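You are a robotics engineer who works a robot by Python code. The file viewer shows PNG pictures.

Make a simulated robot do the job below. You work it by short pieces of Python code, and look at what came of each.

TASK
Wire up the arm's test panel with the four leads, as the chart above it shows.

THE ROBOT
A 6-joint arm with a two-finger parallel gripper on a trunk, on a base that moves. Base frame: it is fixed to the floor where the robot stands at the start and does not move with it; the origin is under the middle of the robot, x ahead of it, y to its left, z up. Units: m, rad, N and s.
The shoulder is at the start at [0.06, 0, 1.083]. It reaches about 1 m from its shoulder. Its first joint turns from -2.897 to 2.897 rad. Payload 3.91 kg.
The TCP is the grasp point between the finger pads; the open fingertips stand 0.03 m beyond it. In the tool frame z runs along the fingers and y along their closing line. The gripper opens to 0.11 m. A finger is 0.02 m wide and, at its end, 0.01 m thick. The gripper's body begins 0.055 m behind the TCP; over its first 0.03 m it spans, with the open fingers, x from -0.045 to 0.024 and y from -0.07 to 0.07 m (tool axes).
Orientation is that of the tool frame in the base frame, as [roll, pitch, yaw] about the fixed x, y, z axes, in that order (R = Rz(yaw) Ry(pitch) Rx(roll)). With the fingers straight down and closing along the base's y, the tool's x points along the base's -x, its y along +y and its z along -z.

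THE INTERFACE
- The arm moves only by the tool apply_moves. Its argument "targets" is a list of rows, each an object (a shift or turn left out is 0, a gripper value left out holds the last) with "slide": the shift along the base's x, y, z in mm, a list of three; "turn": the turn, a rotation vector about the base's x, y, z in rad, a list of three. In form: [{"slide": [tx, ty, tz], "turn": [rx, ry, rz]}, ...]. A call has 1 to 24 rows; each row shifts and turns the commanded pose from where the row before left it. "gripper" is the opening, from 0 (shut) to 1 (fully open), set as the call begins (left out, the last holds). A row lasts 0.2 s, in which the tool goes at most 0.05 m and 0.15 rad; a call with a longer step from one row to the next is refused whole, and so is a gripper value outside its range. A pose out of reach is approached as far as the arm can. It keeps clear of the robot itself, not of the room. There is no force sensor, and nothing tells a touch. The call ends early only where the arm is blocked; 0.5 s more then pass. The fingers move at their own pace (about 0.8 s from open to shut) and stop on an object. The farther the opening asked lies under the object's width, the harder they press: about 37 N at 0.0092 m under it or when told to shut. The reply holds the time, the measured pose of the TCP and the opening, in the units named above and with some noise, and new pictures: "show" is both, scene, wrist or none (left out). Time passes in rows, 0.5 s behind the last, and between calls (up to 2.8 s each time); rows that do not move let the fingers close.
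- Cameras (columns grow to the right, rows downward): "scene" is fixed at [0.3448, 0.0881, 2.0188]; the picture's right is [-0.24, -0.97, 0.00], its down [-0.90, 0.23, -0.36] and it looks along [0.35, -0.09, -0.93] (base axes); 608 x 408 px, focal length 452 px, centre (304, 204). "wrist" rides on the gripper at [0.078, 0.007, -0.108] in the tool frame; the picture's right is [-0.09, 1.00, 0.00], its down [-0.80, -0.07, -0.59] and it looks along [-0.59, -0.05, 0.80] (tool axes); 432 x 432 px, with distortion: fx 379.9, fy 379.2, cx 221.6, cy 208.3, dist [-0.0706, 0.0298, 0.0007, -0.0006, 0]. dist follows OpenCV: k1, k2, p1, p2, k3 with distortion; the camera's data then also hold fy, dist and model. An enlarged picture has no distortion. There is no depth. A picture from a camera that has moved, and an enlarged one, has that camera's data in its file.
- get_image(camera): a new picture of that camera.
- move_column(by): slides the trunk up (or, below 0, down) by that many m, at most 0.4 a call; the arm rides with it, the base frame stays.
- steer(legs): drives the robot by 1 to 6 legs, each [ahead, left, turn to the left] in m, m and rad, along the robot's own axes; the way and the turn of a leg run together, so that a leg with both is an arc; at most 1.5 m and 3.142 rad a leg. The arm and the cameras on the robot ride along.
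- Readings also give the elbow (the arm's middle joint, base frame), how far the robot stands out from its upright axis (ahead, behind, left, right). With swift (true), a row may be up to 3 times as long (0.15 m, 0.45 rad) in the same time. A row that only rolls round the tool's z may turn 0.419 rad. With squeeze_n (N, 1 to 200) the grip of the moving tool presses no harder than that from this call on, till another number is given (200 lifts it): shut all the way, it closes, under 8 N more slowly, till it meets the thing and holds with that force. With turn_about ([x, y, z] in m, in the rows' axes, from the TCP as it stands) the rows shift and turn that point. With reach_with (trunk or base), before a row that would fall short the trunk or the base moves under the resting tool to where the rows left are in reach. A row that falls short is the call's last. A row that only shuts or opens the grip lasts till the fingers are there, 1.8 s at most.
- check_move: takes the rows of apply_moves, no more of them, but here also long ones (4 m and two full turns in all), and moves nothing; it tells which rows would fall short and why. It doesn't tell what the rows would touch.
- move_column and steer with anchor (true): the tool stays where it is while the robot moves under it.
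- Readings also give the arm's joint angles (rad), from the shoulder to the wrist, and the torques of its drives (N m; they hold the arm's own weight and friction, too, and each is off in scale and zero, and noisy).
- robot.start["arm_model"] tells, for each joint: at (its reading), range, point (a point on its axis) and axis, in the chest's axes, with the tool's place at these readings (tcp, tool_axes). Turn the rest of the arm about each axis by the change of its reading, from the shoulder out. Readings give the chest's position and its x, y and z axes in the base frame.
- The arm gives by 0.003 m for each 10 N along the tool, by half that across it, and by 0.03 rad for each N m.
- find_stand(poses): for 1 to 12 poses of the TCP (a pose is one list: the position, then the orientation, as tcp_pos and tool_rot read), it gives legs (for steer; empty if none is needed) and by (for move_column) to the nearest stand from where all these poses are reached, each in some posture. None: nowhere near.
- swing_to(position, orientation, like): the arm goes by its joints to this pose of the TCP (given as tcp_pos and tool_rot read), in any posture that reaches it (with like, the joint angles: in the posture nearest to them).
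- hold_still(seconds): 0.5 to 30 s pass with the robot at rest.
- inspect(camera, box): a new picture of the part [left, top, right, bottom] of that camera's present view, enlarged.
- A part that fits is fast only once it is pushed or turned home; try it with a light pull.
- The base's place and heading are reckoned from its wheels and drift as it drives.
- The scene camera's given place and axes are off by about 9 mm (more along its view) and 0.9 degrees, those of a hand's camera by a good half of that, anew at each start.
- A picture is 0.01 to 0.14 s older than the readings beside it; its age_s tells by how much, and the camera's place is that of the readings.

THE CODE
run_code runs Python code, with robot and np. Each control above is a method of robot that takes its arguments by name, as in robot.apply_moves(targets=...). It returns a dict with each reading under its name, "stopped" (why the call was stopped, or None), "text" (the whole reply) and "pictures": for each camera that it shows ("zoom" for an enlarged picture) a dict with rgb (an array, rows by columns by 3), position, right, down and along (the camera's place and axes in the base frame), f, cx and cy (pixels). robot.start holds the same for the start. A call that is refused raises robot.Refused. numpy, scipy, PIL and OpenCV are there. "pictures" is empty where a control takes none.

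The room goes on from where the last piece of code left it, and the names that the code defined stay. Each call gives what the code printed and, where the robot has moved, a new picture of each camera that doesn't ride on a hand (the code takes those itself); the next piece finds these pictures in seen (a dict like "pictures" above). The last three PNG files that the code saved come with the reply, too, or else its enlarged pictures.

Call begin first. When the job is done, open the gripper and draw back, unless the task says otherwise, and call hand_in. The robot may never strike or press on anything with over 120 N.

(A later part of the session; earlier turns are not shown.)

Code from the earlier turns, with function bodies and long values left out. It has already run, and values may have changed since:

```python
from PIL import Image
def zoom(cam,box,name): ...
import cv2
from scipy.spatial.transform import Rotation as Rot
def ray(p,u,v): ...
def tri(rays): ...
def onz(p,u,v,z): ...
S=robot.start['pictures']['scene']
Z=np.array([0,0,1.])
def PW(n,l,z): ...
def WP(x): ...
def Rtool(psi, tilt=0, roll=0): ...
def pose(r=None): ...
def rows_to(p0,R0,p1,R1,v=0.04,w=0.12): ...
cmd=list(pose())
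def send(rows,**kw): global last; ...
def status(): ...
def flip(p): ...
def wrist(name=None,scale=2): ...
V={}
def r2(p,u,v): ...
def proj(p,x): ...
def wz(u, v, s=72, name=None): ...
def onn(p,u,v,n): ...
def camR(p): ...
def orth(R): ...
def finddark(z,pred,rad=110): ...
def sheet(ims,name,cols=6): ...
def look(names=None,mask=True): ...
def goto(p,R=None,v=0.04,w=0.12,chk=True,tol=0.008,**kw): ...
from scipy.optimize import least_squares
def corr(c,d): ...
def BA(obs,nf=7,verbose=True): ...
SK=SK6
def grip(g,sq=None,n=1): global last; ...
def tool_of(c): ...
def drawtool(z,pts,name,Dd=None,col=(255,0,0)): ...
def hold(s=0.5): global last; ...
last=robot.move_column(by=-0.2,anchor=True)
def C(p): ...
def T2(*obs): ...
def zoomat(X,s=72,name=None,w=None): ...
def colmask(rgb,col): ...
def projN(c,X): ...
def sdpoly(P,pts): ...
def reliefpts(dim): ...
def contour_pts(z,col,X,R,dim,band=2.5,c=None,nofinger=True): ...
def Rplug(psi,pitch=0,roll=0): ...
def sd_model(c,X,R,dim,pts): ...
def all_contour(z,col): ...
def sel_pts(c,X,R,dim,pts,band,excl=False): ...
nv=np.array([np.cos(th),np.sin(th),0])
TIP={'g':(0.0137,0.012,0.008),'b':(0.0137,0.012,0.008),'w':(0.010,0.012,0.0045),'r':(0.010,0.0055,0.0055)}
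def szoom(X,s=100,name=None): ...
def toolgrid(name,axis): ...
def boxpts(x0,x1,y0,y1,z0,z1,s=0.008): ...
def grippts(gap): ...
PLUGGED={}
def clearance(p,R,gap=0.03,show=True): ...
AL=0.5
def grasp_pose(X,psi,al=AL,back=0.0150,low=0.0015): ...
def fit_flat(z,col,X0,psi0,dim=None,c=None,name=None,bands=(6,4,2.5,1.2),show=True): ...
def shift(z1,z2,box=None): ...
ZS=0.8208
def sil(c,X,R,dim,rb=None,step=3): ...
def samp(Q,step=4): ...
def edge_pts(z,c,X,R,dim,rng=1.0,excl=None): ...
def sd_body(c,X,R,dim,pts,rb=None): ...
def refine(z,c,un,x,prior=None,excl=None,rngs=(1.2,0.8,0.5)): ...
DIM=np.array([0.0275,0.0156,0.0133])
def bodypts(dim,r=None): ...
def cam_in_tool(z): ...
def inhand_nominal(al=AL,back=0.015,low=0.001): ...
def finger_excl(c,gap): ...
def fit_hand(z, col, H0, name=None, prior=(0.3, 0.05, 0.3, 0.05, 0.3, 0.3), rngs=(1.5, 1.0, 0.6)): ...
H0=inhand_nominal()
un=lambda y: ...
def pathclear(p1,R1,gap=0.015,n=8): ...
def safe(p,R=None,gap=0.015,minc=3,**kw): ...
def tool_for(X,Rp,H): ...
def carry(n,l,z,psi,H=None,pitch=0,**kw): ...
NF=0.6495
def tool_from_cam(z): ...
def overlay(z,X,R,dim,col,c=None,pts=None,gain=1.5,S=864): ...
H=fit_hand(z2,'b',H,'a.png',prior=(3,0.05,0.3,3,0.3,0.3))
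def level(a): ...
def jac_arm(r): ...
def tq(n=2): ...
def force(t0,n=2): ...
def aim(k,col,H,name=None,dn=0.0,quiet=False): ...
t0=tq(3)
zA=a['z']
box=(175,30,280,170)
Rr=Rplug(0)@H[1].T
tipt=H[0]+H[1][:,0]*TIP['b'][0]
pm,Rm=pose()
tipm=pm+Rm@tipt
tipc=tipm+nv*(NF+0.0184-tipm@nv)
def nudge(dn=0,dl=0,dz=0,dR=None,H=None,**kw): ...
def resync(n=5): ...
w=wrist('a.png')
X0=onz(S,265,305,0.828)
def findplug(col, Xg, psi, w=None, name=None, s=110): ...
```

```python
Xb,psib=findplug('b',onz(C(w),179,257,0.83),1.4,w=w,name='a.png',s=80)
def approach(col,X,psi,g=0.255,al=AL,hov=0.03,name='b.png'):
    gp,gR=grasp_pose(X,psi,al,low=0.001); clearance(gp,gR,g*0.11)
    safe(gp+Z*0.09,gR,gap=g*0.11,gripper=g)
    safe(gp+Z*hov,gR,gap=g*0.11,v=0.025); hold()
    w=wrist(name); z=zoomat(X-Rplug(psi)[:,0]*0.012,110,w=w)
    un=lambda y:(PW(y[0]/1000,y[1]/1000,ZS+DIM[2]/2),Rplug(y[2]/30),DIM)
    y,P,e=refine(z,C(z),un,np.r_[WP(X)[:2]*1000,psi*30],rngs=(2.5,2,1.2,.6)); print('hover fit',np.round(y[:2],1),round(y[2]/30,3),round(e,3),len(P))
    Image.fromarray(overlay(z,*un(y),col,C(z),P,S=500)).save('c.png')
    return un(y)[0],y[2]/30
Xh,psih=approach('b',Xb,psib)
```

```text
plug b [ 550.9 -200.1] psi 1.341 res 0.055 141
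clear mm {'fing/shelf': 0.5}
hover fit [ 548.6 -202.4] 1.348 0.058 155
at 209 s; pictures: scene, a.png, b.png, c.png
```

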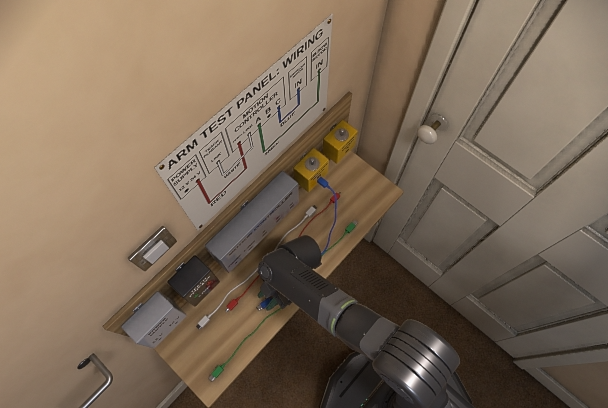

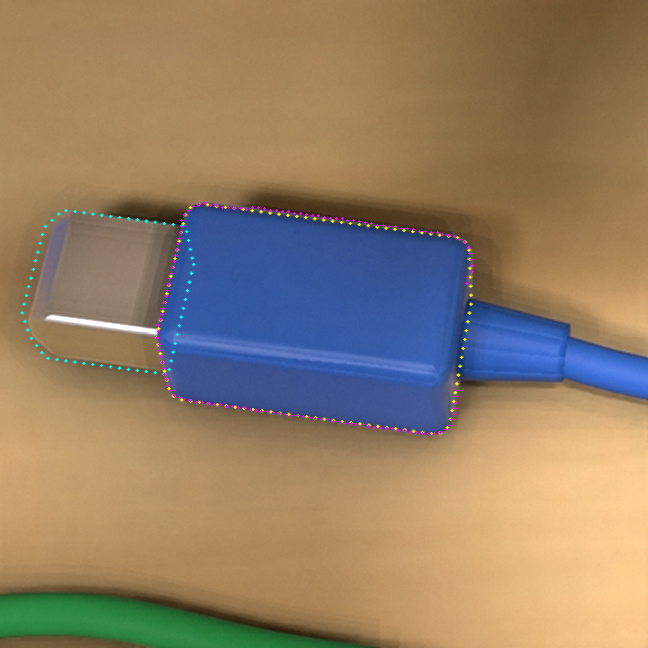

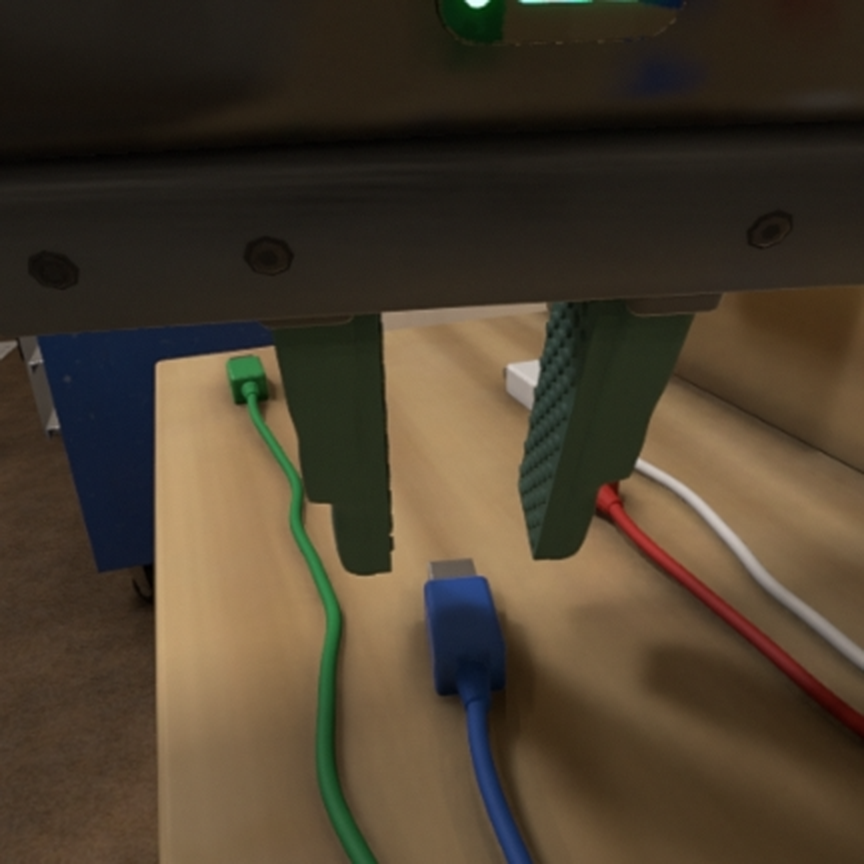

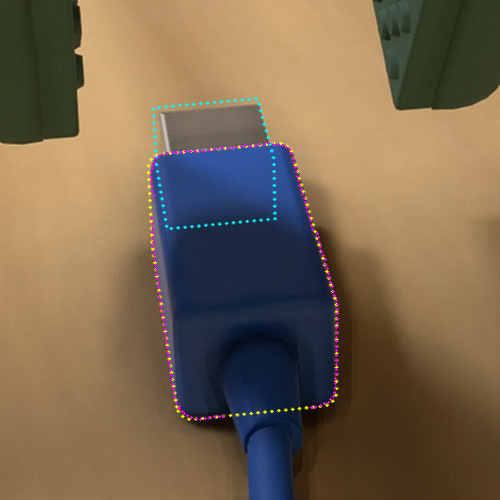

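```python
def openfit(z,H0):
    c=cam_in_tool(z); un=lambda y:(H0[0]+H0[1]@(y[:3]/1000),H0[1]@Rot.from_euler('YZX',y[3:6]/30).as_matrix(),DIM)
    y,P,e=refine(z,c,un,np.array([-1.5,0,0,0,0,0.]),prior=np.array([.01,.01,.03,3,.01,.01]),rngs=(2.5,2,1.2,.6)); print('open fit',np.round(y[:3],2),np.round(y[3:]/30,3),round(e,3),len(P))
    return y,overlay(z,*un(y),'b',c,P,S=432)
def take(col,X,psi,al=AL,name='a.png'):
    global H0
    H0=inhand_nominal(al); gp,gR=grasp_pose(X,psi,al,low=0.001)
    safe(gp+Z*0.006,gR,gap=last['finger_gap'],v=0.012); t0=tq(2)
    goto(gp,gR,v=0.005); print('touch force',force(t0,1))
    y,ov=openfit(wz(228,265,100),H0)
    if abs(y[1])>1.2 or abs(y[0]+1.5)>2:
        goto(cmd[0]+Rplug(psi)@np.array([y[0]+1.5,y[1],0])/1000); hold(); y,ov=openfit(wz(228,265,100),H0)
    grip(0,8); print('gap',last['finger_gap'],grip(0,200)); hold()
    goto(cmd[0]+Z*0.02,v=0.01); hold()
    H=(H0[0]+H0[1]@np.array([y[0],0.3,y[2]])/1000,H0[1])
    z=wz(228,265,100); H=fit_hand(z,col,H,None,prior=(1,0.05,0.3,1.5,0.3,0.3))
    sheet([ov,overlay(z,*H,DIM,col,cam_in_tool(z),S=432,gain=1.8)],name,2)
    return H
H=take('b',(Xh+Xb)/2,1.345); print(H0[1].T@(H[0]-H0[0])*1000)
```

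```text
touch force [ 0.1 -0.1  0.4]
open fit [-0.88 -0.08  0.81] [-0.     0.002  0.003] 0.062 176
gap 0.0154 0.0147
hand shift mm [-0.01  0.24  0.02] pitch(down+),yaw,roll [-0.001  0.012 -0.005] res 0.05 105
[-0.8894  0.5352  0.8367]
at 217 s; pictures: scene, a.png
```

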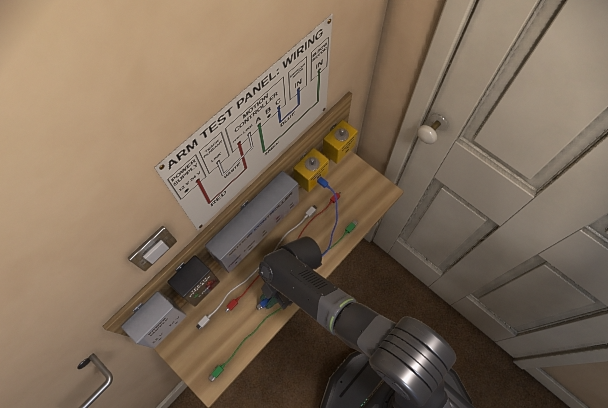

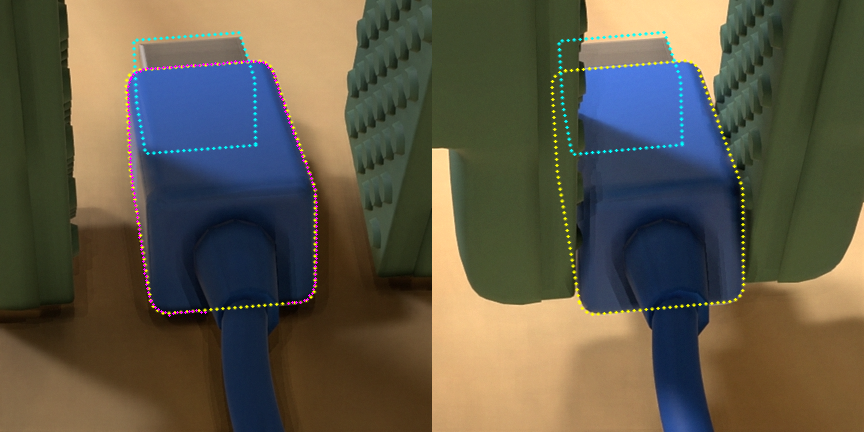

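```python
DN=-0.003; BIAS=np.array([0.0003,0.0003])
def align(k,col,H,name='b.png'):
    a=aim(k,col,H,dn=DN); pics=[a['pic']]
    nudge(a['gap']-0.012,*(a['off']+BIAS),dR=level(a),H=H); a=aim(k,col,H,dn=DN)
    nudge(a['gap']-0.005,*(a['off']+BIAS)); a=aim(k,col,H,dn=DN); pics.append(a['pic'])
    Image.fromarray(np.vstack(pics)).save(name); return a
s=WP(SK['C'])
carry(0.565,-0.28,0.92,1.0,H)
carry(0.59,-0.39,s[2],0.3,H)
carry(0.613,s[1],s[2],0,H); hold(); status()
w=wrist('a.png'); fit_hand(wz(228,265,100),'b',H,prior=(1,0.05,0.3,0.3,0.3,0.3))
a=align('C','b',H)
```

```text
tcp(n,l,z) [ 0.584  -0.4269  0.9664] err mm [-0.5289  1.8065 -2.4132] rot err [-0.0044  0.0028 -0.0001] gap 0.0147 q [0.199, 0.36, 0.0, 1.492, 0.136, 0.808, -0.272]
hand shift mm [-0.    0.09 -0.18] pitch(down+),yaw,roll [ 0.007  0.004 -0.001] res 0.046 100
C tip gap 20.7 (cmd 19.8); hole dl -1.20 dz 2.40; score 1.80; ypr [-0.001  0.004 -0.002]
C tip gap 11.4 (cmd 11.1); hole dl -0.25 dz -0.05; score 1.63; ypr [-0.    -0.002  0.005]
C tip gap 5.1 (cmd 4.7); hole dl 0.10 dz -0.10; score 1.37; ypr [-0.001 -0.002  0.002]
at 225 s; pictures: scene, a.png, b.png
```

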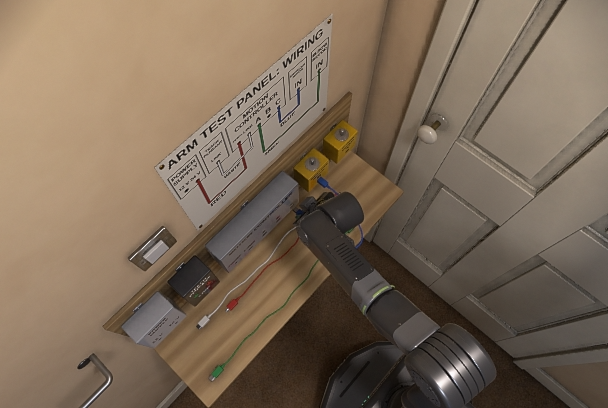

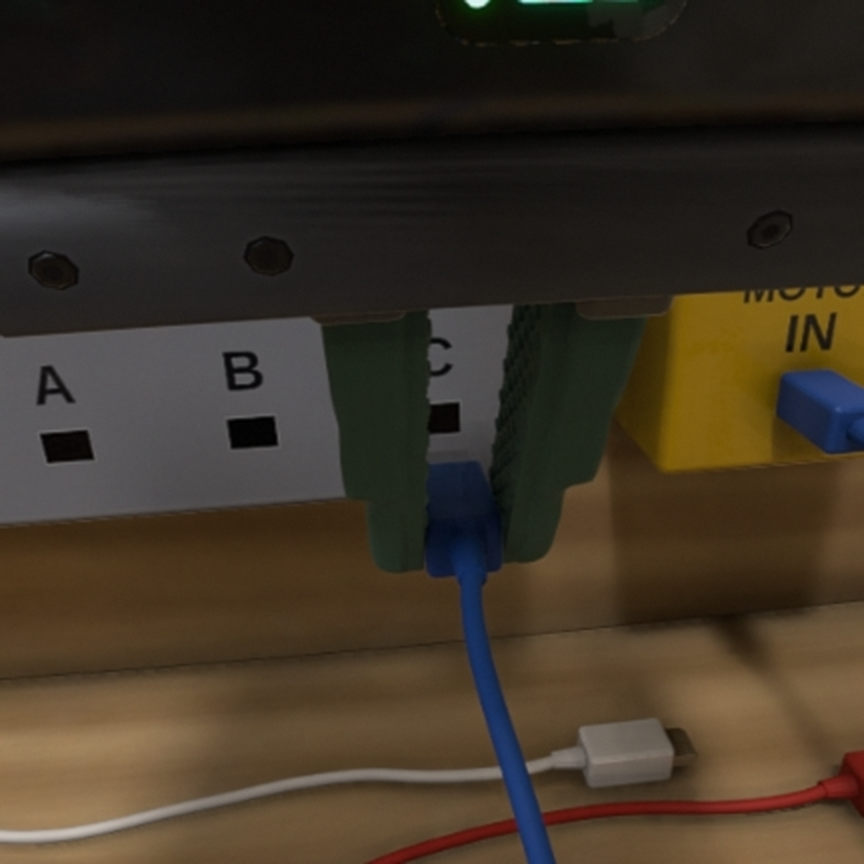

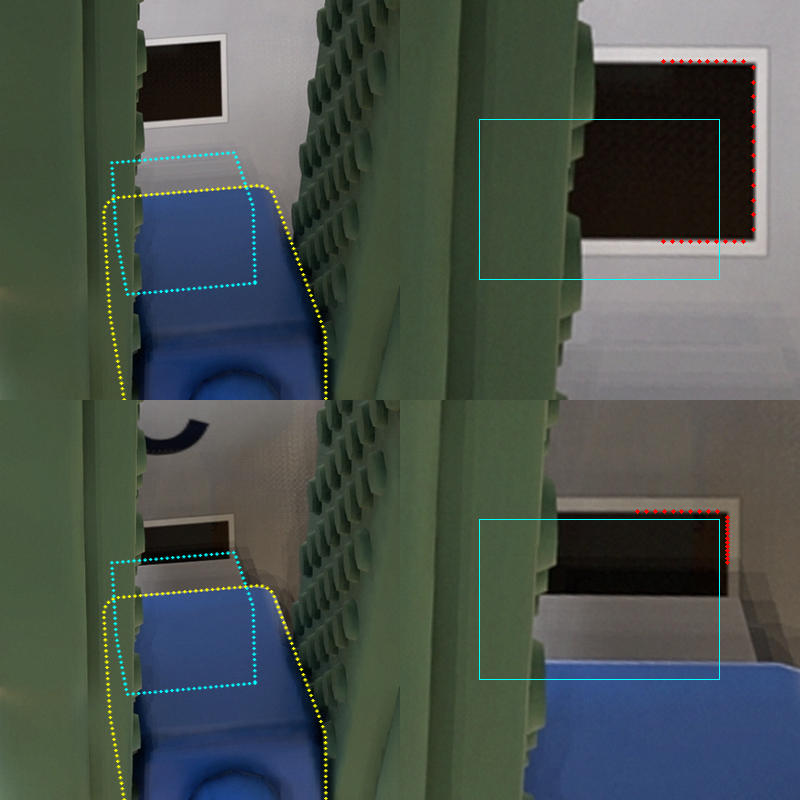

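```python
def push(k,col,H,a,fmax=17,name='a.png',step=0.0018):
    global t0
    t0=tq(3); pics=[]; L=TIP[col][0]; off=a['off']+BIAS; first=True
    for i in range(22):
        d=(a['gap']-0.001,*off) if first else (step,*corr_)
        first=False
        nudge(*d); F=force(t0); a=aim(k,col,H,dn=DN,quiet=True)
        print('gap %.1f cmd %.1f'%(a['gap']*1000,a['gc']*1000),F,np.round(a['off']*1000,1) if a['gap']>-0.004 else ''); pics.append(cv2.resize(a['ov'][:300,50:350],(200,200),interpolation=cv2.INTER_AREA))
        corr_=np.where(np.abs(F[1:])>1.5,-np.clip(F[1:]*0.00015,-.0005,.0005),0)
        if F[0]>9 and a['gap']>-0.003: print('BLOCKED at mouth'); nudge(a['gc']-0.004); break
        if F[0]>fmax: break
    sheet(pics,name,6); return a
a=push('C','b',H,a)
```

```text
gap 1.9 cmd 0.6 [0.  0.2 0.1] [-0.6 -0.8]
gap 0.6 cmd -1.2 [-0.3  0.1  0.4] [-1.1 -1.1]
gap -2.1 cmd -3.0 [-0.3  0.3  0.7] [-0.5 -1.4]
gap -3.4 cmd -4.8 [0.  1.1 0.4] [-0.5 -0.6]
gap -5.5 cmd -6.6 [2.8 0.2 1.1] 
gap -6.1 cmd -8.4 [ 3.6 -0.3  1.2] 
gap -8.0 cmd -10.2 [ 2.8 -0.2  1.8] 
gap -7.7 cmd -12.0 [4.9 0.9 1.7] 
gap -9.3 cmd -13.8 [7.5 0.8 0.4] 
gap -10.0 cmd -15.6 [10.5  0.5  0.4] 
gap -13.5 cmd -17.4 [8.1 0.4 0.5] 
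gap -14.2 cmd -19.2 [9.6 2.1 0.7] 
gap -13.6 cmd -21.0 [13.   0.7  0.5] 
gap -14.1 cmd -22.8 [17.1 -0.8  0.5]
at 254 s; pictures: scene, a.png
```

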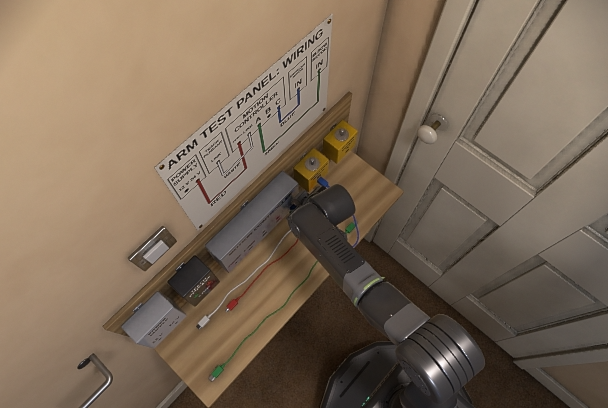

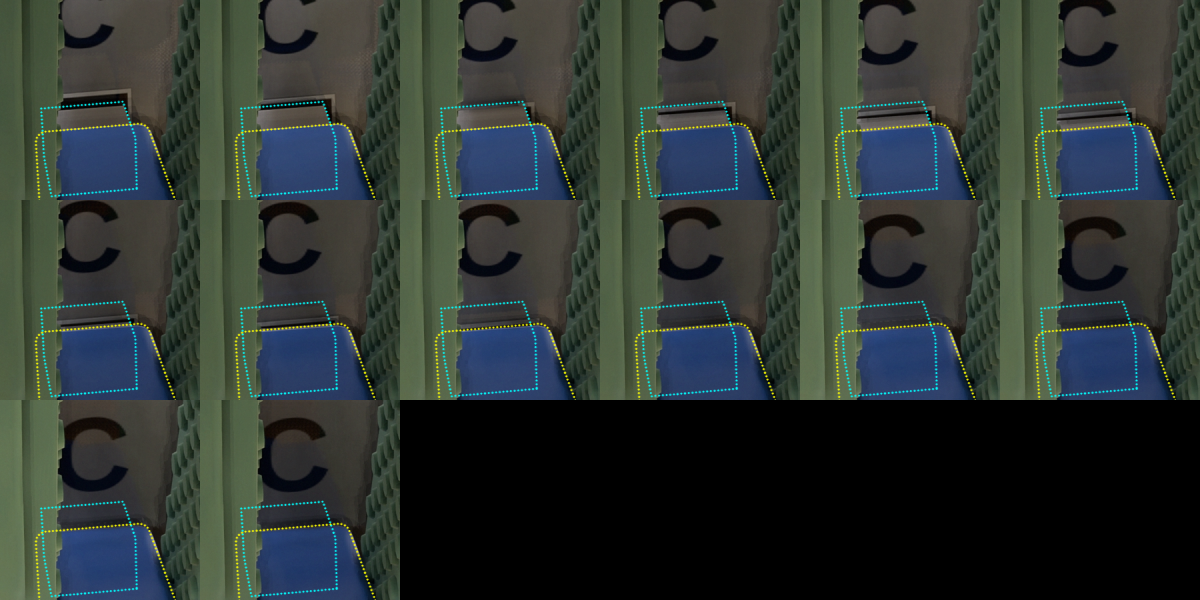

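```python
BIAS=np.array([0.0001,0.0])
def finish(k,col,H,pull=-2.5,g=0.255):
    zA=wz(225,232,80); box=(175,10,290,170)
    F=force(t0,1); nudge(-F[0]/2.4*0.001*0.9)
    for i in range(5):
        F=force(t0); print('pull test',F,shift(zA,wz(225,232,80),box))
        if F[0]<pull: break
        nudge(-0.0012)
    nudge((13-F[0])/2.4*0.001); F=force(t0); print('re-press',F,shift(zA,wz(225,232,80),box))
    nudge(-(F[0]-1.5)/2.4*0.001); print('eased',force(t0,1))
    grip(g); hold(); PLUGGED[k]=col
    goto(cmd[0]-cmd[1][:,2]*0.05,v=0.015,tol=0.02); hold()
def sideview(k,side=-1,name='a.png',name2='b.png'):
    s=WP(SK[k]); safe(PW(0.55,s[1]-side*0.03,1.04),Rtool(side*0.3,0.2),gap=0.11,gripper=1.0)
    safe(PW(0.56,s[1]-side*0.065,1.03),Rtool(side*0.9,0.1),gap=0.11); hold()
    w=wrist(name); z=zoomat(SK[k]-nv*0.012,90,w=w); Image.fromarray(np.clip(z['rgb']*1.6,0,255).astype(np.uint8)).save(name2); return w
finish('C','b',H)
w=sideview('C')
goto(PW(0.45,-0.20,1.10),Rtool(0,0.1))
```

```text
pull test [ 5.3 -0.3  2.6] (0, -1, 0.99)
pull test [ 2.  -0.   2.5] (0, -2, 0.988)
pull test [-2.2 -0.2  1.8] (0, -3, 0.986)
pull test [-6.6 -0.1  2. ] (0, -3, 0.986)
re-press [12.6 -0.3  0.2] (0, -1, 0.991)
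eased [3.2 0.3 0.2]
at 275 s; pictures: scene, a.png, b.png
```

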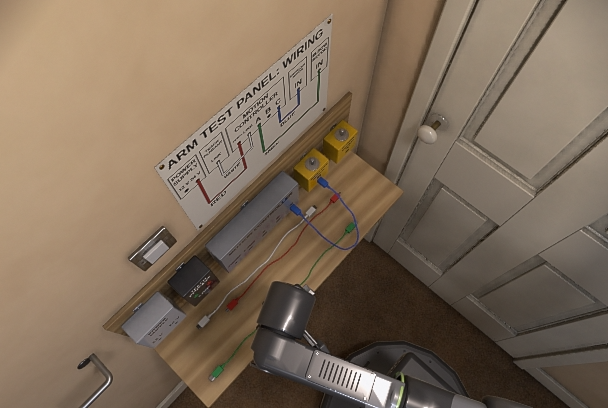

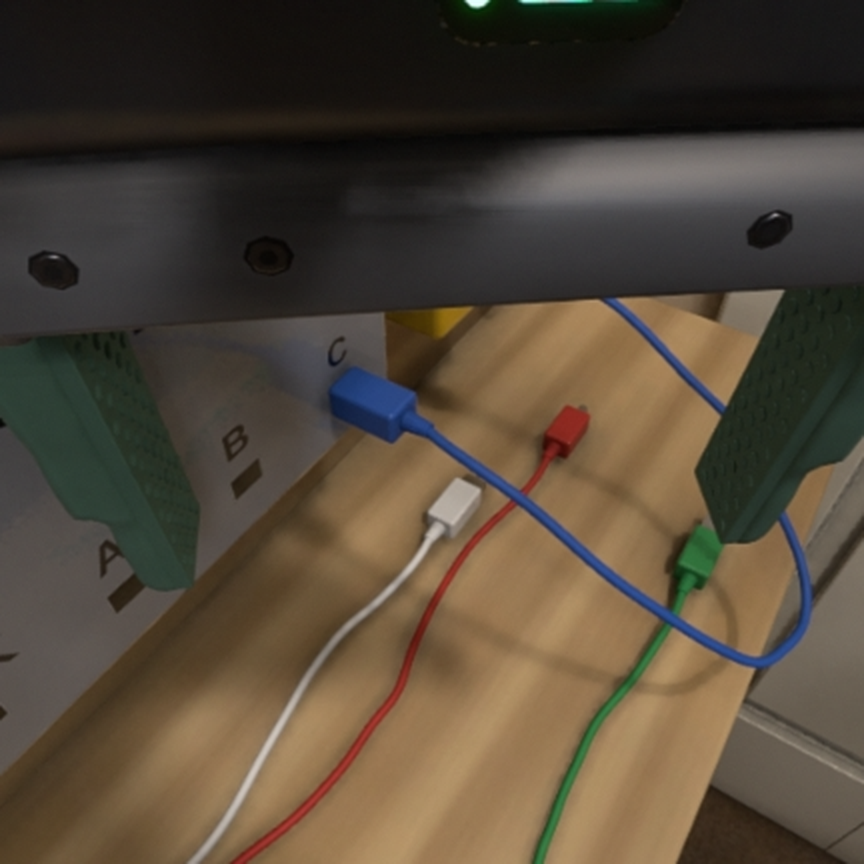

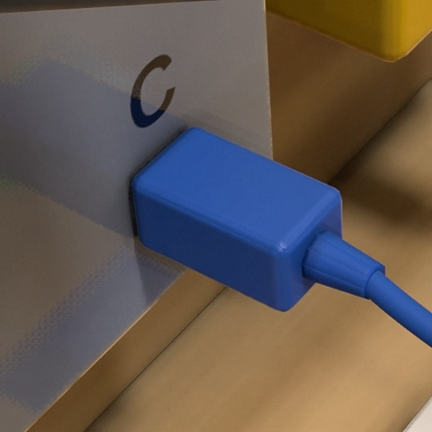

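```python
def tipc_pose(n,l,psi,al,roll=0,low=0.001,gap=0.03):
    R=Rtool(psi,al,roll); Q=grippts(gap)['fing']@R.T; p=PW(n,l,0)-R[:,2]*0.03; p[2]=ZS+low-Q[:,2].min(); return p,R
for al in (0.5,0.7,0.85,1.0):
    row=[]
    for psi in (0,0.4,0.7,0.9,1.1,1.3,1.57):
        nm=None
        for n in np.arange(0.56,0.69,0.005):
            c=clearance(*tipc_pose(n,-0.25,psi,al),0.03,False); c.pop('fing/shelf',None)
            if min(list(c.values())+[99])>=4: nm=round(n,3)
            else: break
        row.append(nm)
    print(al,row)
goto(PW(0.44,-0.42,1.08),Rtool(0,0.0)); hold(); V['u1']=wrist('a.png')
goto(PW(0.42,-0.42,0.93),Rtool(-0.25,0.65)); hold(); V['u2']=wrist('b.png')
```

```text
0.5 [np.float64(0.645), np.float64(0.63), np.float64(0.62), np.float64(0.61), np.float64(0.6), np.float64(0.59), np.float64(0.575)]
0.7 [np.float64(0.66), np.float64(0.65), np.float64(0.635), np.float64(0.62), np.float64(0.61), np.float64(0.595), np.float64(0.575)]
0.85 [np.float64(0.675), np.float64(0.66), np.float64(0.65), np.float64(0.635), np.float64(0.615), np.float64(0.6), None]
1.0 [np.float64(0.63), np.float64(0.615), np.float64(0.585), np.float64(0.56), None, None, None]
at 280 s; pictures: scene, a.png, b.png
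```

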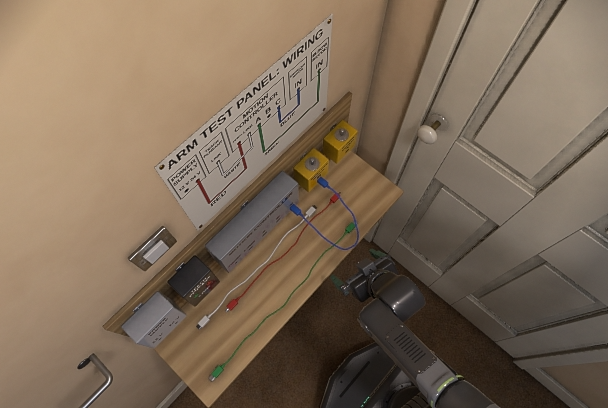

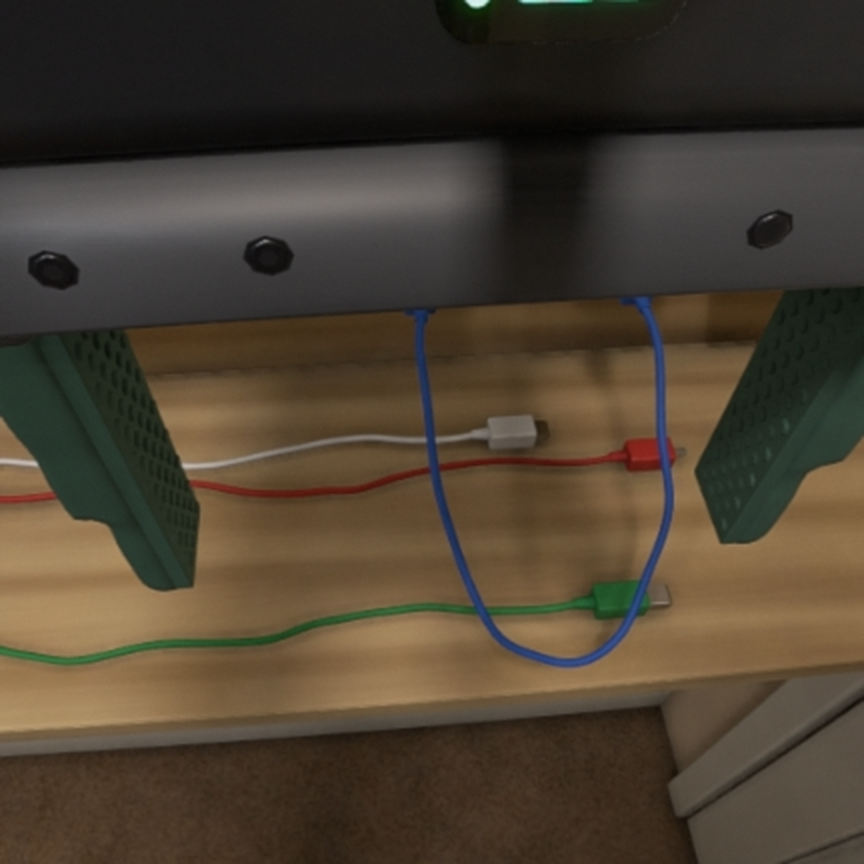

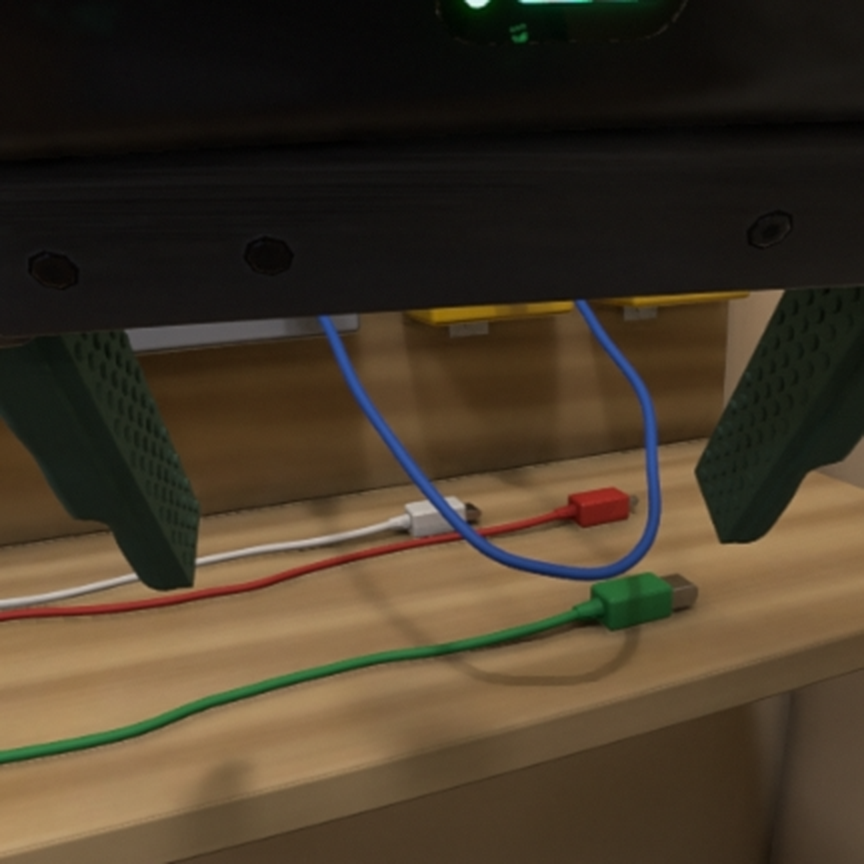

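```python
def curve3d(p1,pts1,p2,pts2):
    pts2=np.array(pts2,float); t=np.linspace(0,len(pts2)-1,300); Q=np.c_[np.interp(t,range(len(pts2)),pts2[:,0]),np.interp(t,range(len(pts2)),pts2[:,1])]
    out=[]
    for (u,v,lo,hi) in pts1:
        r1=r2(p1,u,v); res=[tri([r1,r2(p2,*q)]) for q,tt in zip(Q,t) if lo<=tt<=hi]; b=min(res,key=lambda r:r[1][0]); out.append(WP(b[0])); print(np.round(out[-1],3),round(b[1][0]*1000,1))
    return np.array(out)
B3=curve3d(C(V['u1']),[(428,420,0,5),(440,500,0,5),(462,570,0,5),(495,632,2,6),(570,662,4,8),(630,620,6,11),(662,540,7,11),(668,470,7,11)],C(V['u2']),[(326,320),(360,395),(415,475),(470,540),(520,566),(590,574),(635,560),(655,510),(652,430),(640,385),(610,345),(582,302)])
for u,v in [(428,133),(445,122)]:
    for zz in (0.9,1.0,1.05): print('knob',WP(onz(S,u,v,zz)))
print('door foot',[WP(onz(S,*a,0)) for a in [(372,242),(440,295),(514,360)]])
```

```text
[ 0.565 -0.428  0.929] 0.1
[ 0.534 -0.43   0.911] 0.0
[ 0.509 -0.438  0.893] 0.1
[ 0.486 -0.451  0.876] 0.1
[ 0.472 -0.482  0.868] 0.1
[ 0.485 -0.51   0.878] 0.5
[ 0.531 -0.541  0.864] 0.0
[ 0.54  -0.534  0.912] 0.1
knob [ 0.5034 -0.8447  0.9   ]
knob [ 0.4882 -0.7802  1.    ]
knob [ 0.4807 -0.748   1.05  ]
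knob [ 0.4881 -0.9062  0.9   ]
knob [ 0.4743 -0.8362  1.    ]
knob [ 0.4674 -0.8012  1.05  ]
door foot [array([ 0.4946, -0.7814,  0.    ]), array([ 0.1161, -0.7891,  0.    ]), array([-0.2766, -0.7714,  0.    ])]
at 280 s; pictures: none, as the robot has not moved
```

```python
goto(PW(0.42,-0.30,1.0),Rtool(0,0.4))
goto(PW(0.56,-0.10,0.97),Rtool(0,0.25)); hold(); w=wrist('a.png'); V['v1']=w
XwL,pwL=findplug('w',onz(C(V['t1']),158,236,0.83),np.pi/2,w=w,s=80,name='b.png')
XrL,prL=findplug('r',onz(C(V['t1']),250,250,0.83),np.pi/2,w=w,s=80)
def cable(w,col,z=ZS+0.002,step=6):
    big=cv2.resize(w['rgb'],(864,864),interpolation=cv2.INTER_CUBIC); m=colmask(big,col); m[:345]=0
    out=[]
    for u in range(10,860,step*2):
        ys=np.nonzero(m[:,u])[0]
        if 3<len(ys)<26 and np.ptp(ys)<30: out.append(WP(onz(C(w),u/2-.25,ys.mean()/2-.25,z))[:2])
    return np.array(out)
for col in 'wrg': print(col,np.round(cable(w,col,step=16),3).tolist())
```

```text
plug w [636.1 -58.5] psi 1.564 res 0.11 141
plug r [ 612.2 -137.6] psi 1.567 res 0.081 152
w [[0.849, 0.055], [0.815, -0.041], [0.639, -0.097], [0.637, -0.109], [0.637, -0.121], [0.637, -0.134], [0.639, -0.147], [0.641, -0.16], [0.641, -0.173], [0.639, -0.185], [0.637, -0.198], [0.634, -0.21], [0.632, -0.235], [0.631, -0.248], [0.631, -0.261]]
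r [[0.614, -0.177], [0.613, -0.189], [0.613, -0.201], [0.613, -0.214], [0.614, -0.227], [0.614, -0.24], [0.614, -0.252]]
g []
at 285 s; pictures: scene, a.png, b.png
```

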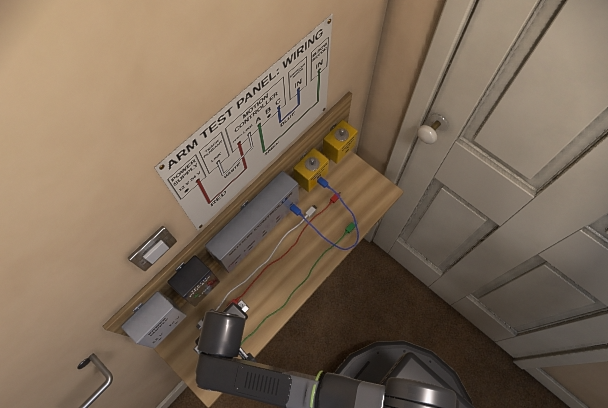

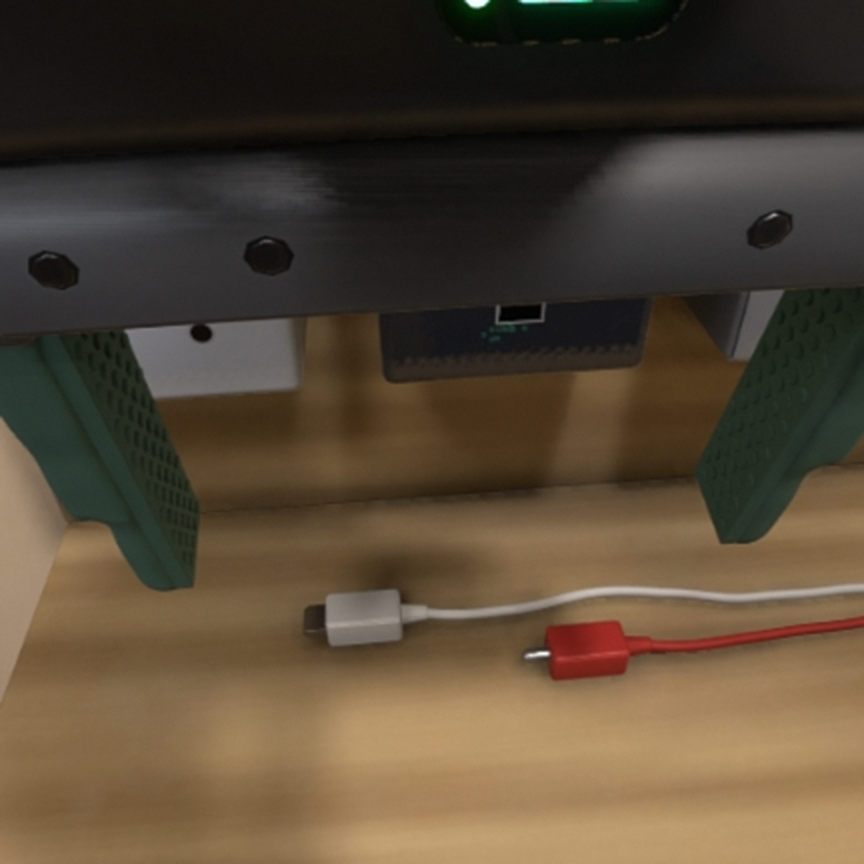

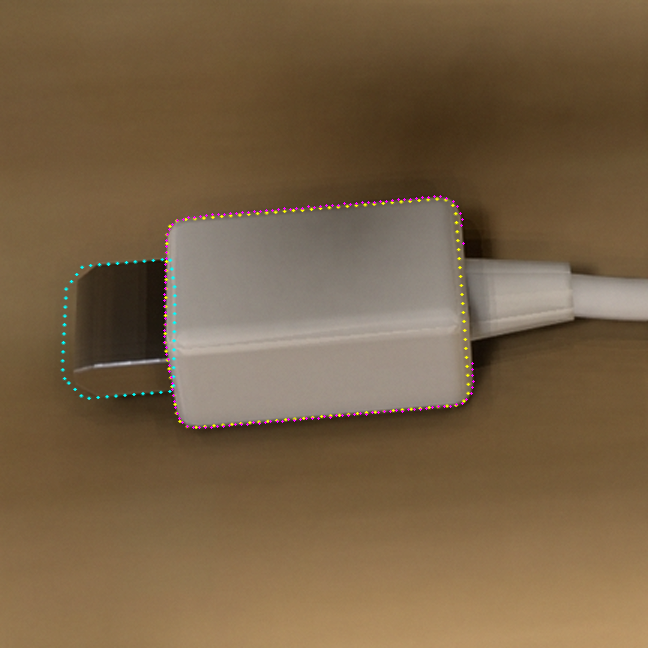

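```python
def pinch_pose(n,l,psi,al,low=0.001):
    R=Rtool(psi,al); return PW(n,l,ZS+low)-R@np.array([0.01,0,0.03]),R
pp,pR=pinch_pose(0.635,-0.112,0.62,0.78); clearance(pp,pR,0.024); clearance(pp+Z*0.02,pR,0.024)
safe(pp+Z*0.06-nv*0.06,pR,gap=0.024,gripper=0.22)
safe(pp+Z*0.02-nv*0.01,gap=0.024,v=0.02)
safe(pp+Z*0.012,gap=0.024,v=0.01); hold(); status()
w=wrist('a.png'); z=wz(228,280,130,'b.png')
```

```text
clear mm {'fing/shelf': 0.5, 'body/pend': 9.4}
clear mm {'body/pend': 9.2, 'body/mc': 19.2}
tcp(n,l,z) [ 0.624  -0.1204  0.8607] err mm [ 0.352  -0.2661 -1.4602] rot err [-0.0046 -0.0011  0.0021] gap 0.0245 q [-0.276, 0.541, 0.0, 1.587, 0.764, 0.365, -0.995]
at 289 s; pictures: scene, a.png, b.png
```

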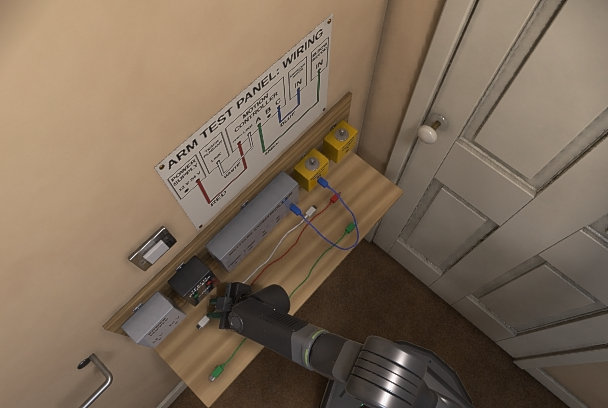

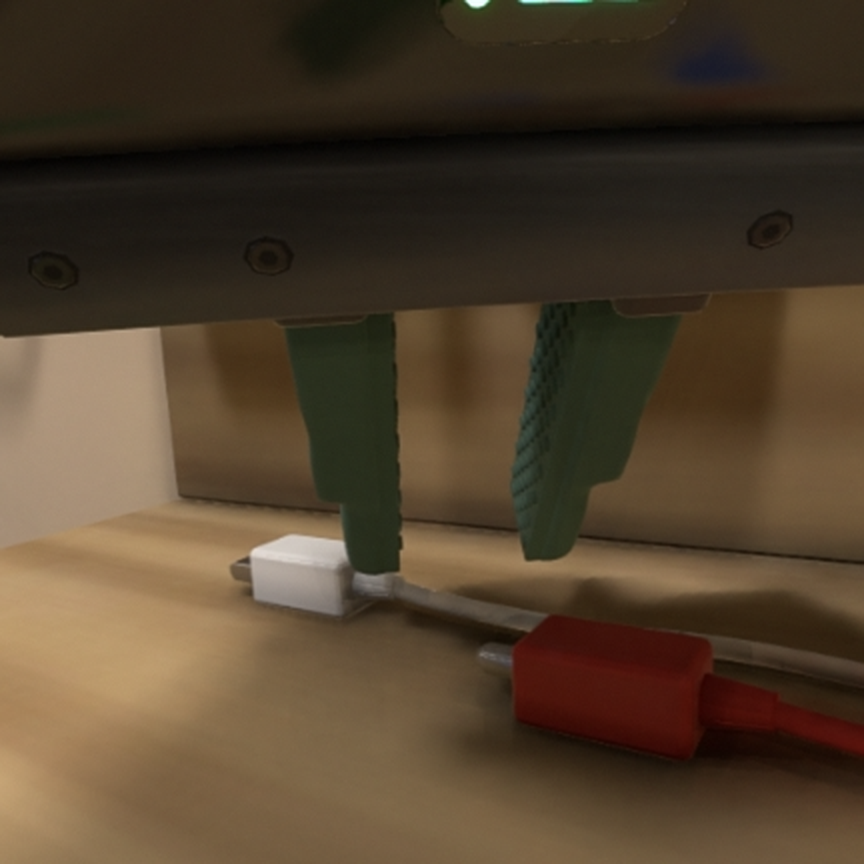

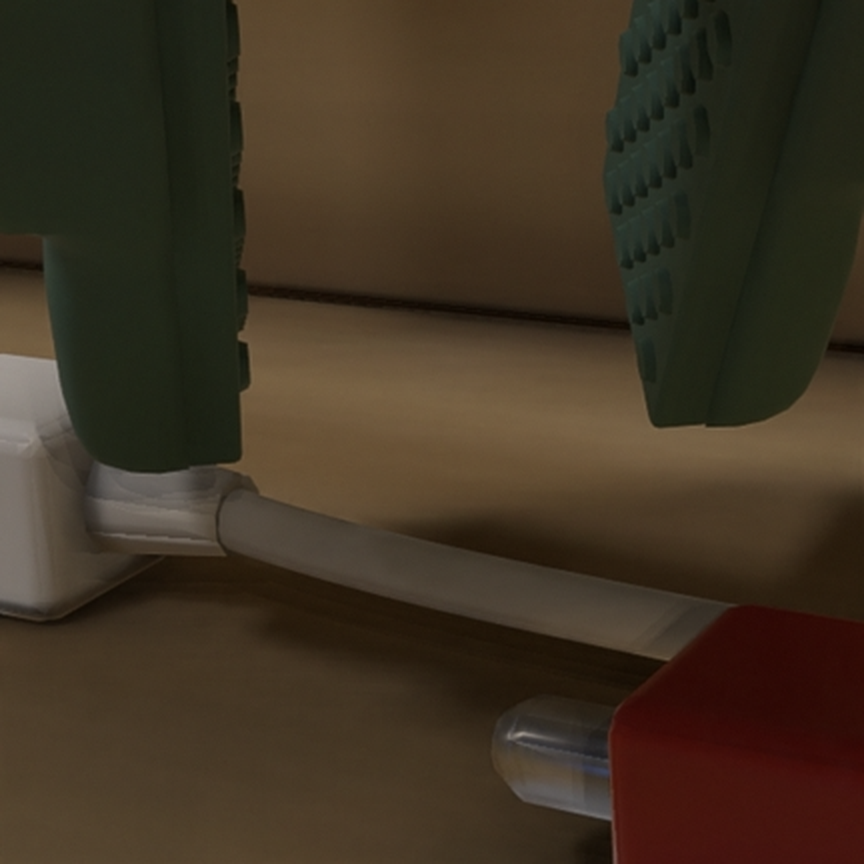

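```python
grip(0.275)
pp,pR=pinch_pose(0.633,-0.112,0.62,0.78,low=0.0012)
safe(pp+Z*0.005,gap=0.03,v=0.005); t0=tq(2); goto(pp,v=0.005); print(force(t0,1)); z0=wz(228,270,150)
print(grip(0.09,10)); print(grip(0,15)); hold(); print(last['finger_gap'],force(t0,1)); w=wrist('a.png')
```

```text
[ 0.9  0.7 -7.1]
0.0093
0.0021
0.0021 [-0.   0.5  0. ]
at 296 s; pictures: scene, a.png
```

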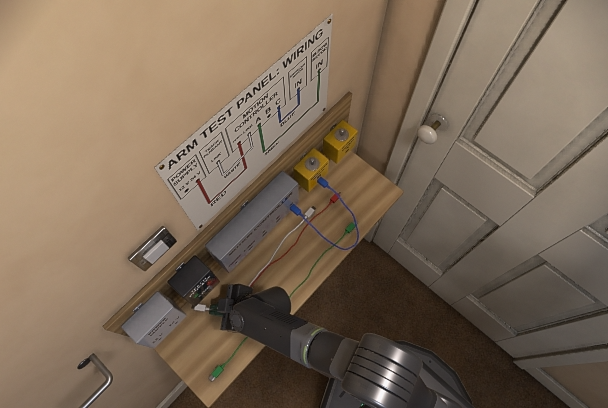

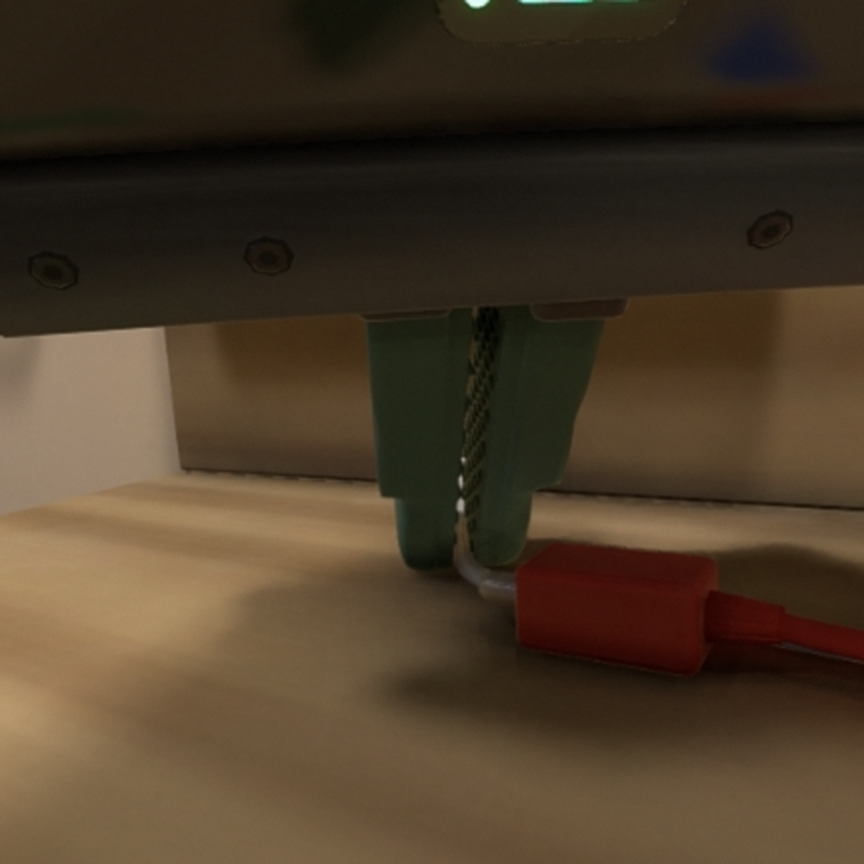

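```python
def pinch_to(n,l,h,psi,al,**kw):
    kw.setdefault('v',0.015); kw.setdefault('w',0.08)
    p,R=pinch_pose(n,l,psi,al,low=h); return safe(p,R,gap=0.004,**kw)
pinch_to(0.628,-0.10,0.03,0.62,0.78)
pinch_to(0.59,-0.08,0.075,0.9,0.78)
pinch_to(0.55,-0.04,0.075,1.3,0.78); hold(); status()
w=wrist('a.png'); szoom(PW(0.58,-0.25,0.83),230,'b.png')
```

```text
tcp(n,l,z) [ 0.5469 -0.0544  0.9239] err mm [ 0.6149 -0.9623 -0.2602] rot err [-0.0042 -0.0002  0.0017] gap 0.003 q [-0.293, 0.442, 0.0, 1.504, 0.848, 0.927, -1.463]
at 301 s; pictures: scene, a.png, b.png
```

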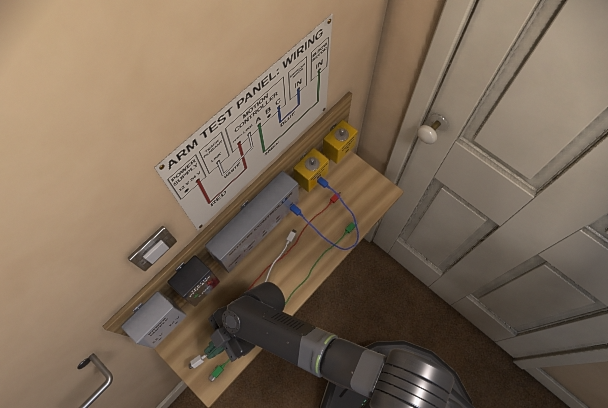

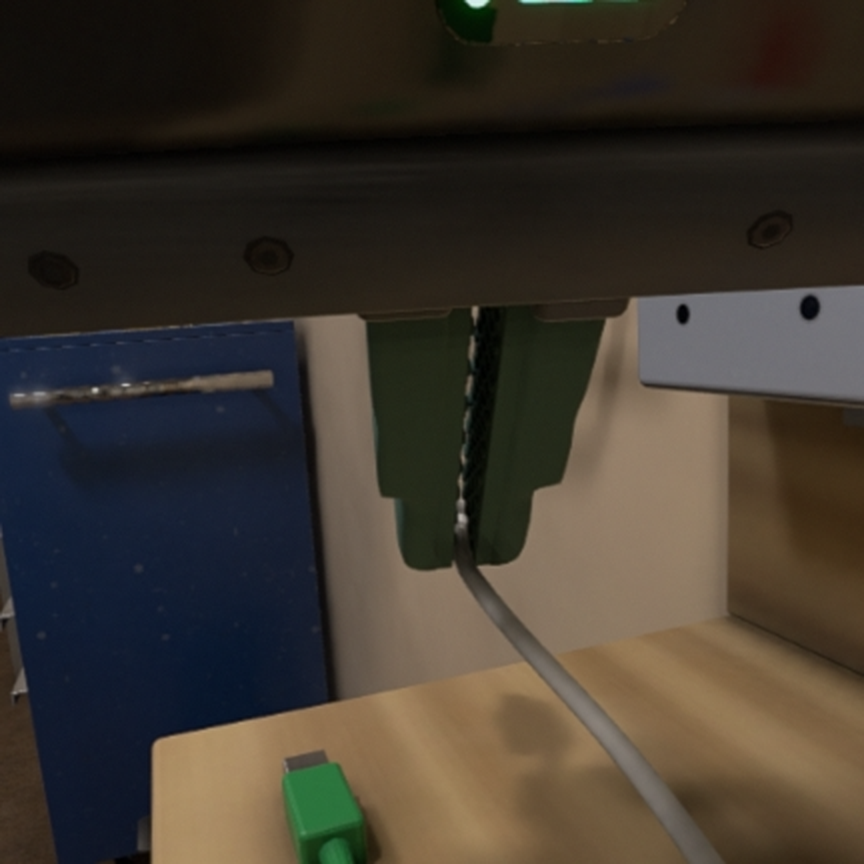

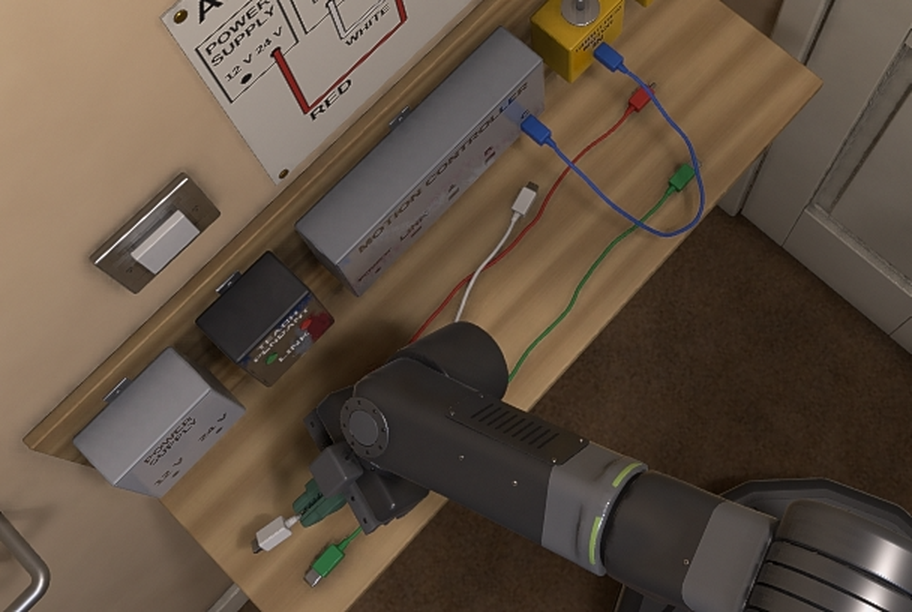

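```python
pinch_to(0.552,-0.035,0.02,1.35,0.78)
pinch_to(0.552,-0.035,0.003,1.35,0.78,v=0.008); hold()
grip(0.27,200); hold()
goto(cmd[0]+Z*0.06,v=0.015); 
goto(PW(0.50,-0.10,1.02),Rtool(0.3,0.2),gripper=1.0)
goto(PW(0.52,-0.08,0.98),Rtool(0,0.05)); hold(); V['w1']=wrist('a.png')
goto(PW(0.52,-0.30,0.98),Rtool(0,0.05)); hold(); V['w2']=w=wrist('b.png')
# rough calibration of the scene camera
obj=[PW(.4755,.058,ZS),PW(.4748,-.7142,ZS),PW(.517,-.5235,.83),PW(.571,-.484,.83),PW(.6077,-.5635,.83),PW(.631,-.485,.83),PW(.636,-.0725,.83),PW(.612,-.1515,.83),PW(.65,-.2017,1.039),PW(.65,.0429,.9245),PW(.65,-.2014,.9234)]
img=[(209,407),(403,192),(350,229),(326,226),(335,198.5),(310.5,212),(204,321),(233,304),(222.5,260.5),(154,348),(228,271)]
s=least_squares(lambda d:np.r_[np.concatenate([proj(corr(S,d),o)-i for o,i in zip(obj,img)]),d[:3]*30,d[3:]*20],np.zeros(6),loss='soft_l1'); DS=s.x; print(DS,np.round(s.fun[:22],1))
```

```text
[ 0.0025 -0.0061 -0.0103  0.0154 -0.0037 -0.0135] [ 0.4 -0.1 -0.1  0.7  0.1 -0.8  0.4 -0.2 -0.1 -0.1  0.2  0.1 -1.  -0.4
 -1.6  0.2 -0.6 -0.5  0.3  0.2  1.5  1.3]
at 313 s; pictures: scene, a.png, b.png
```

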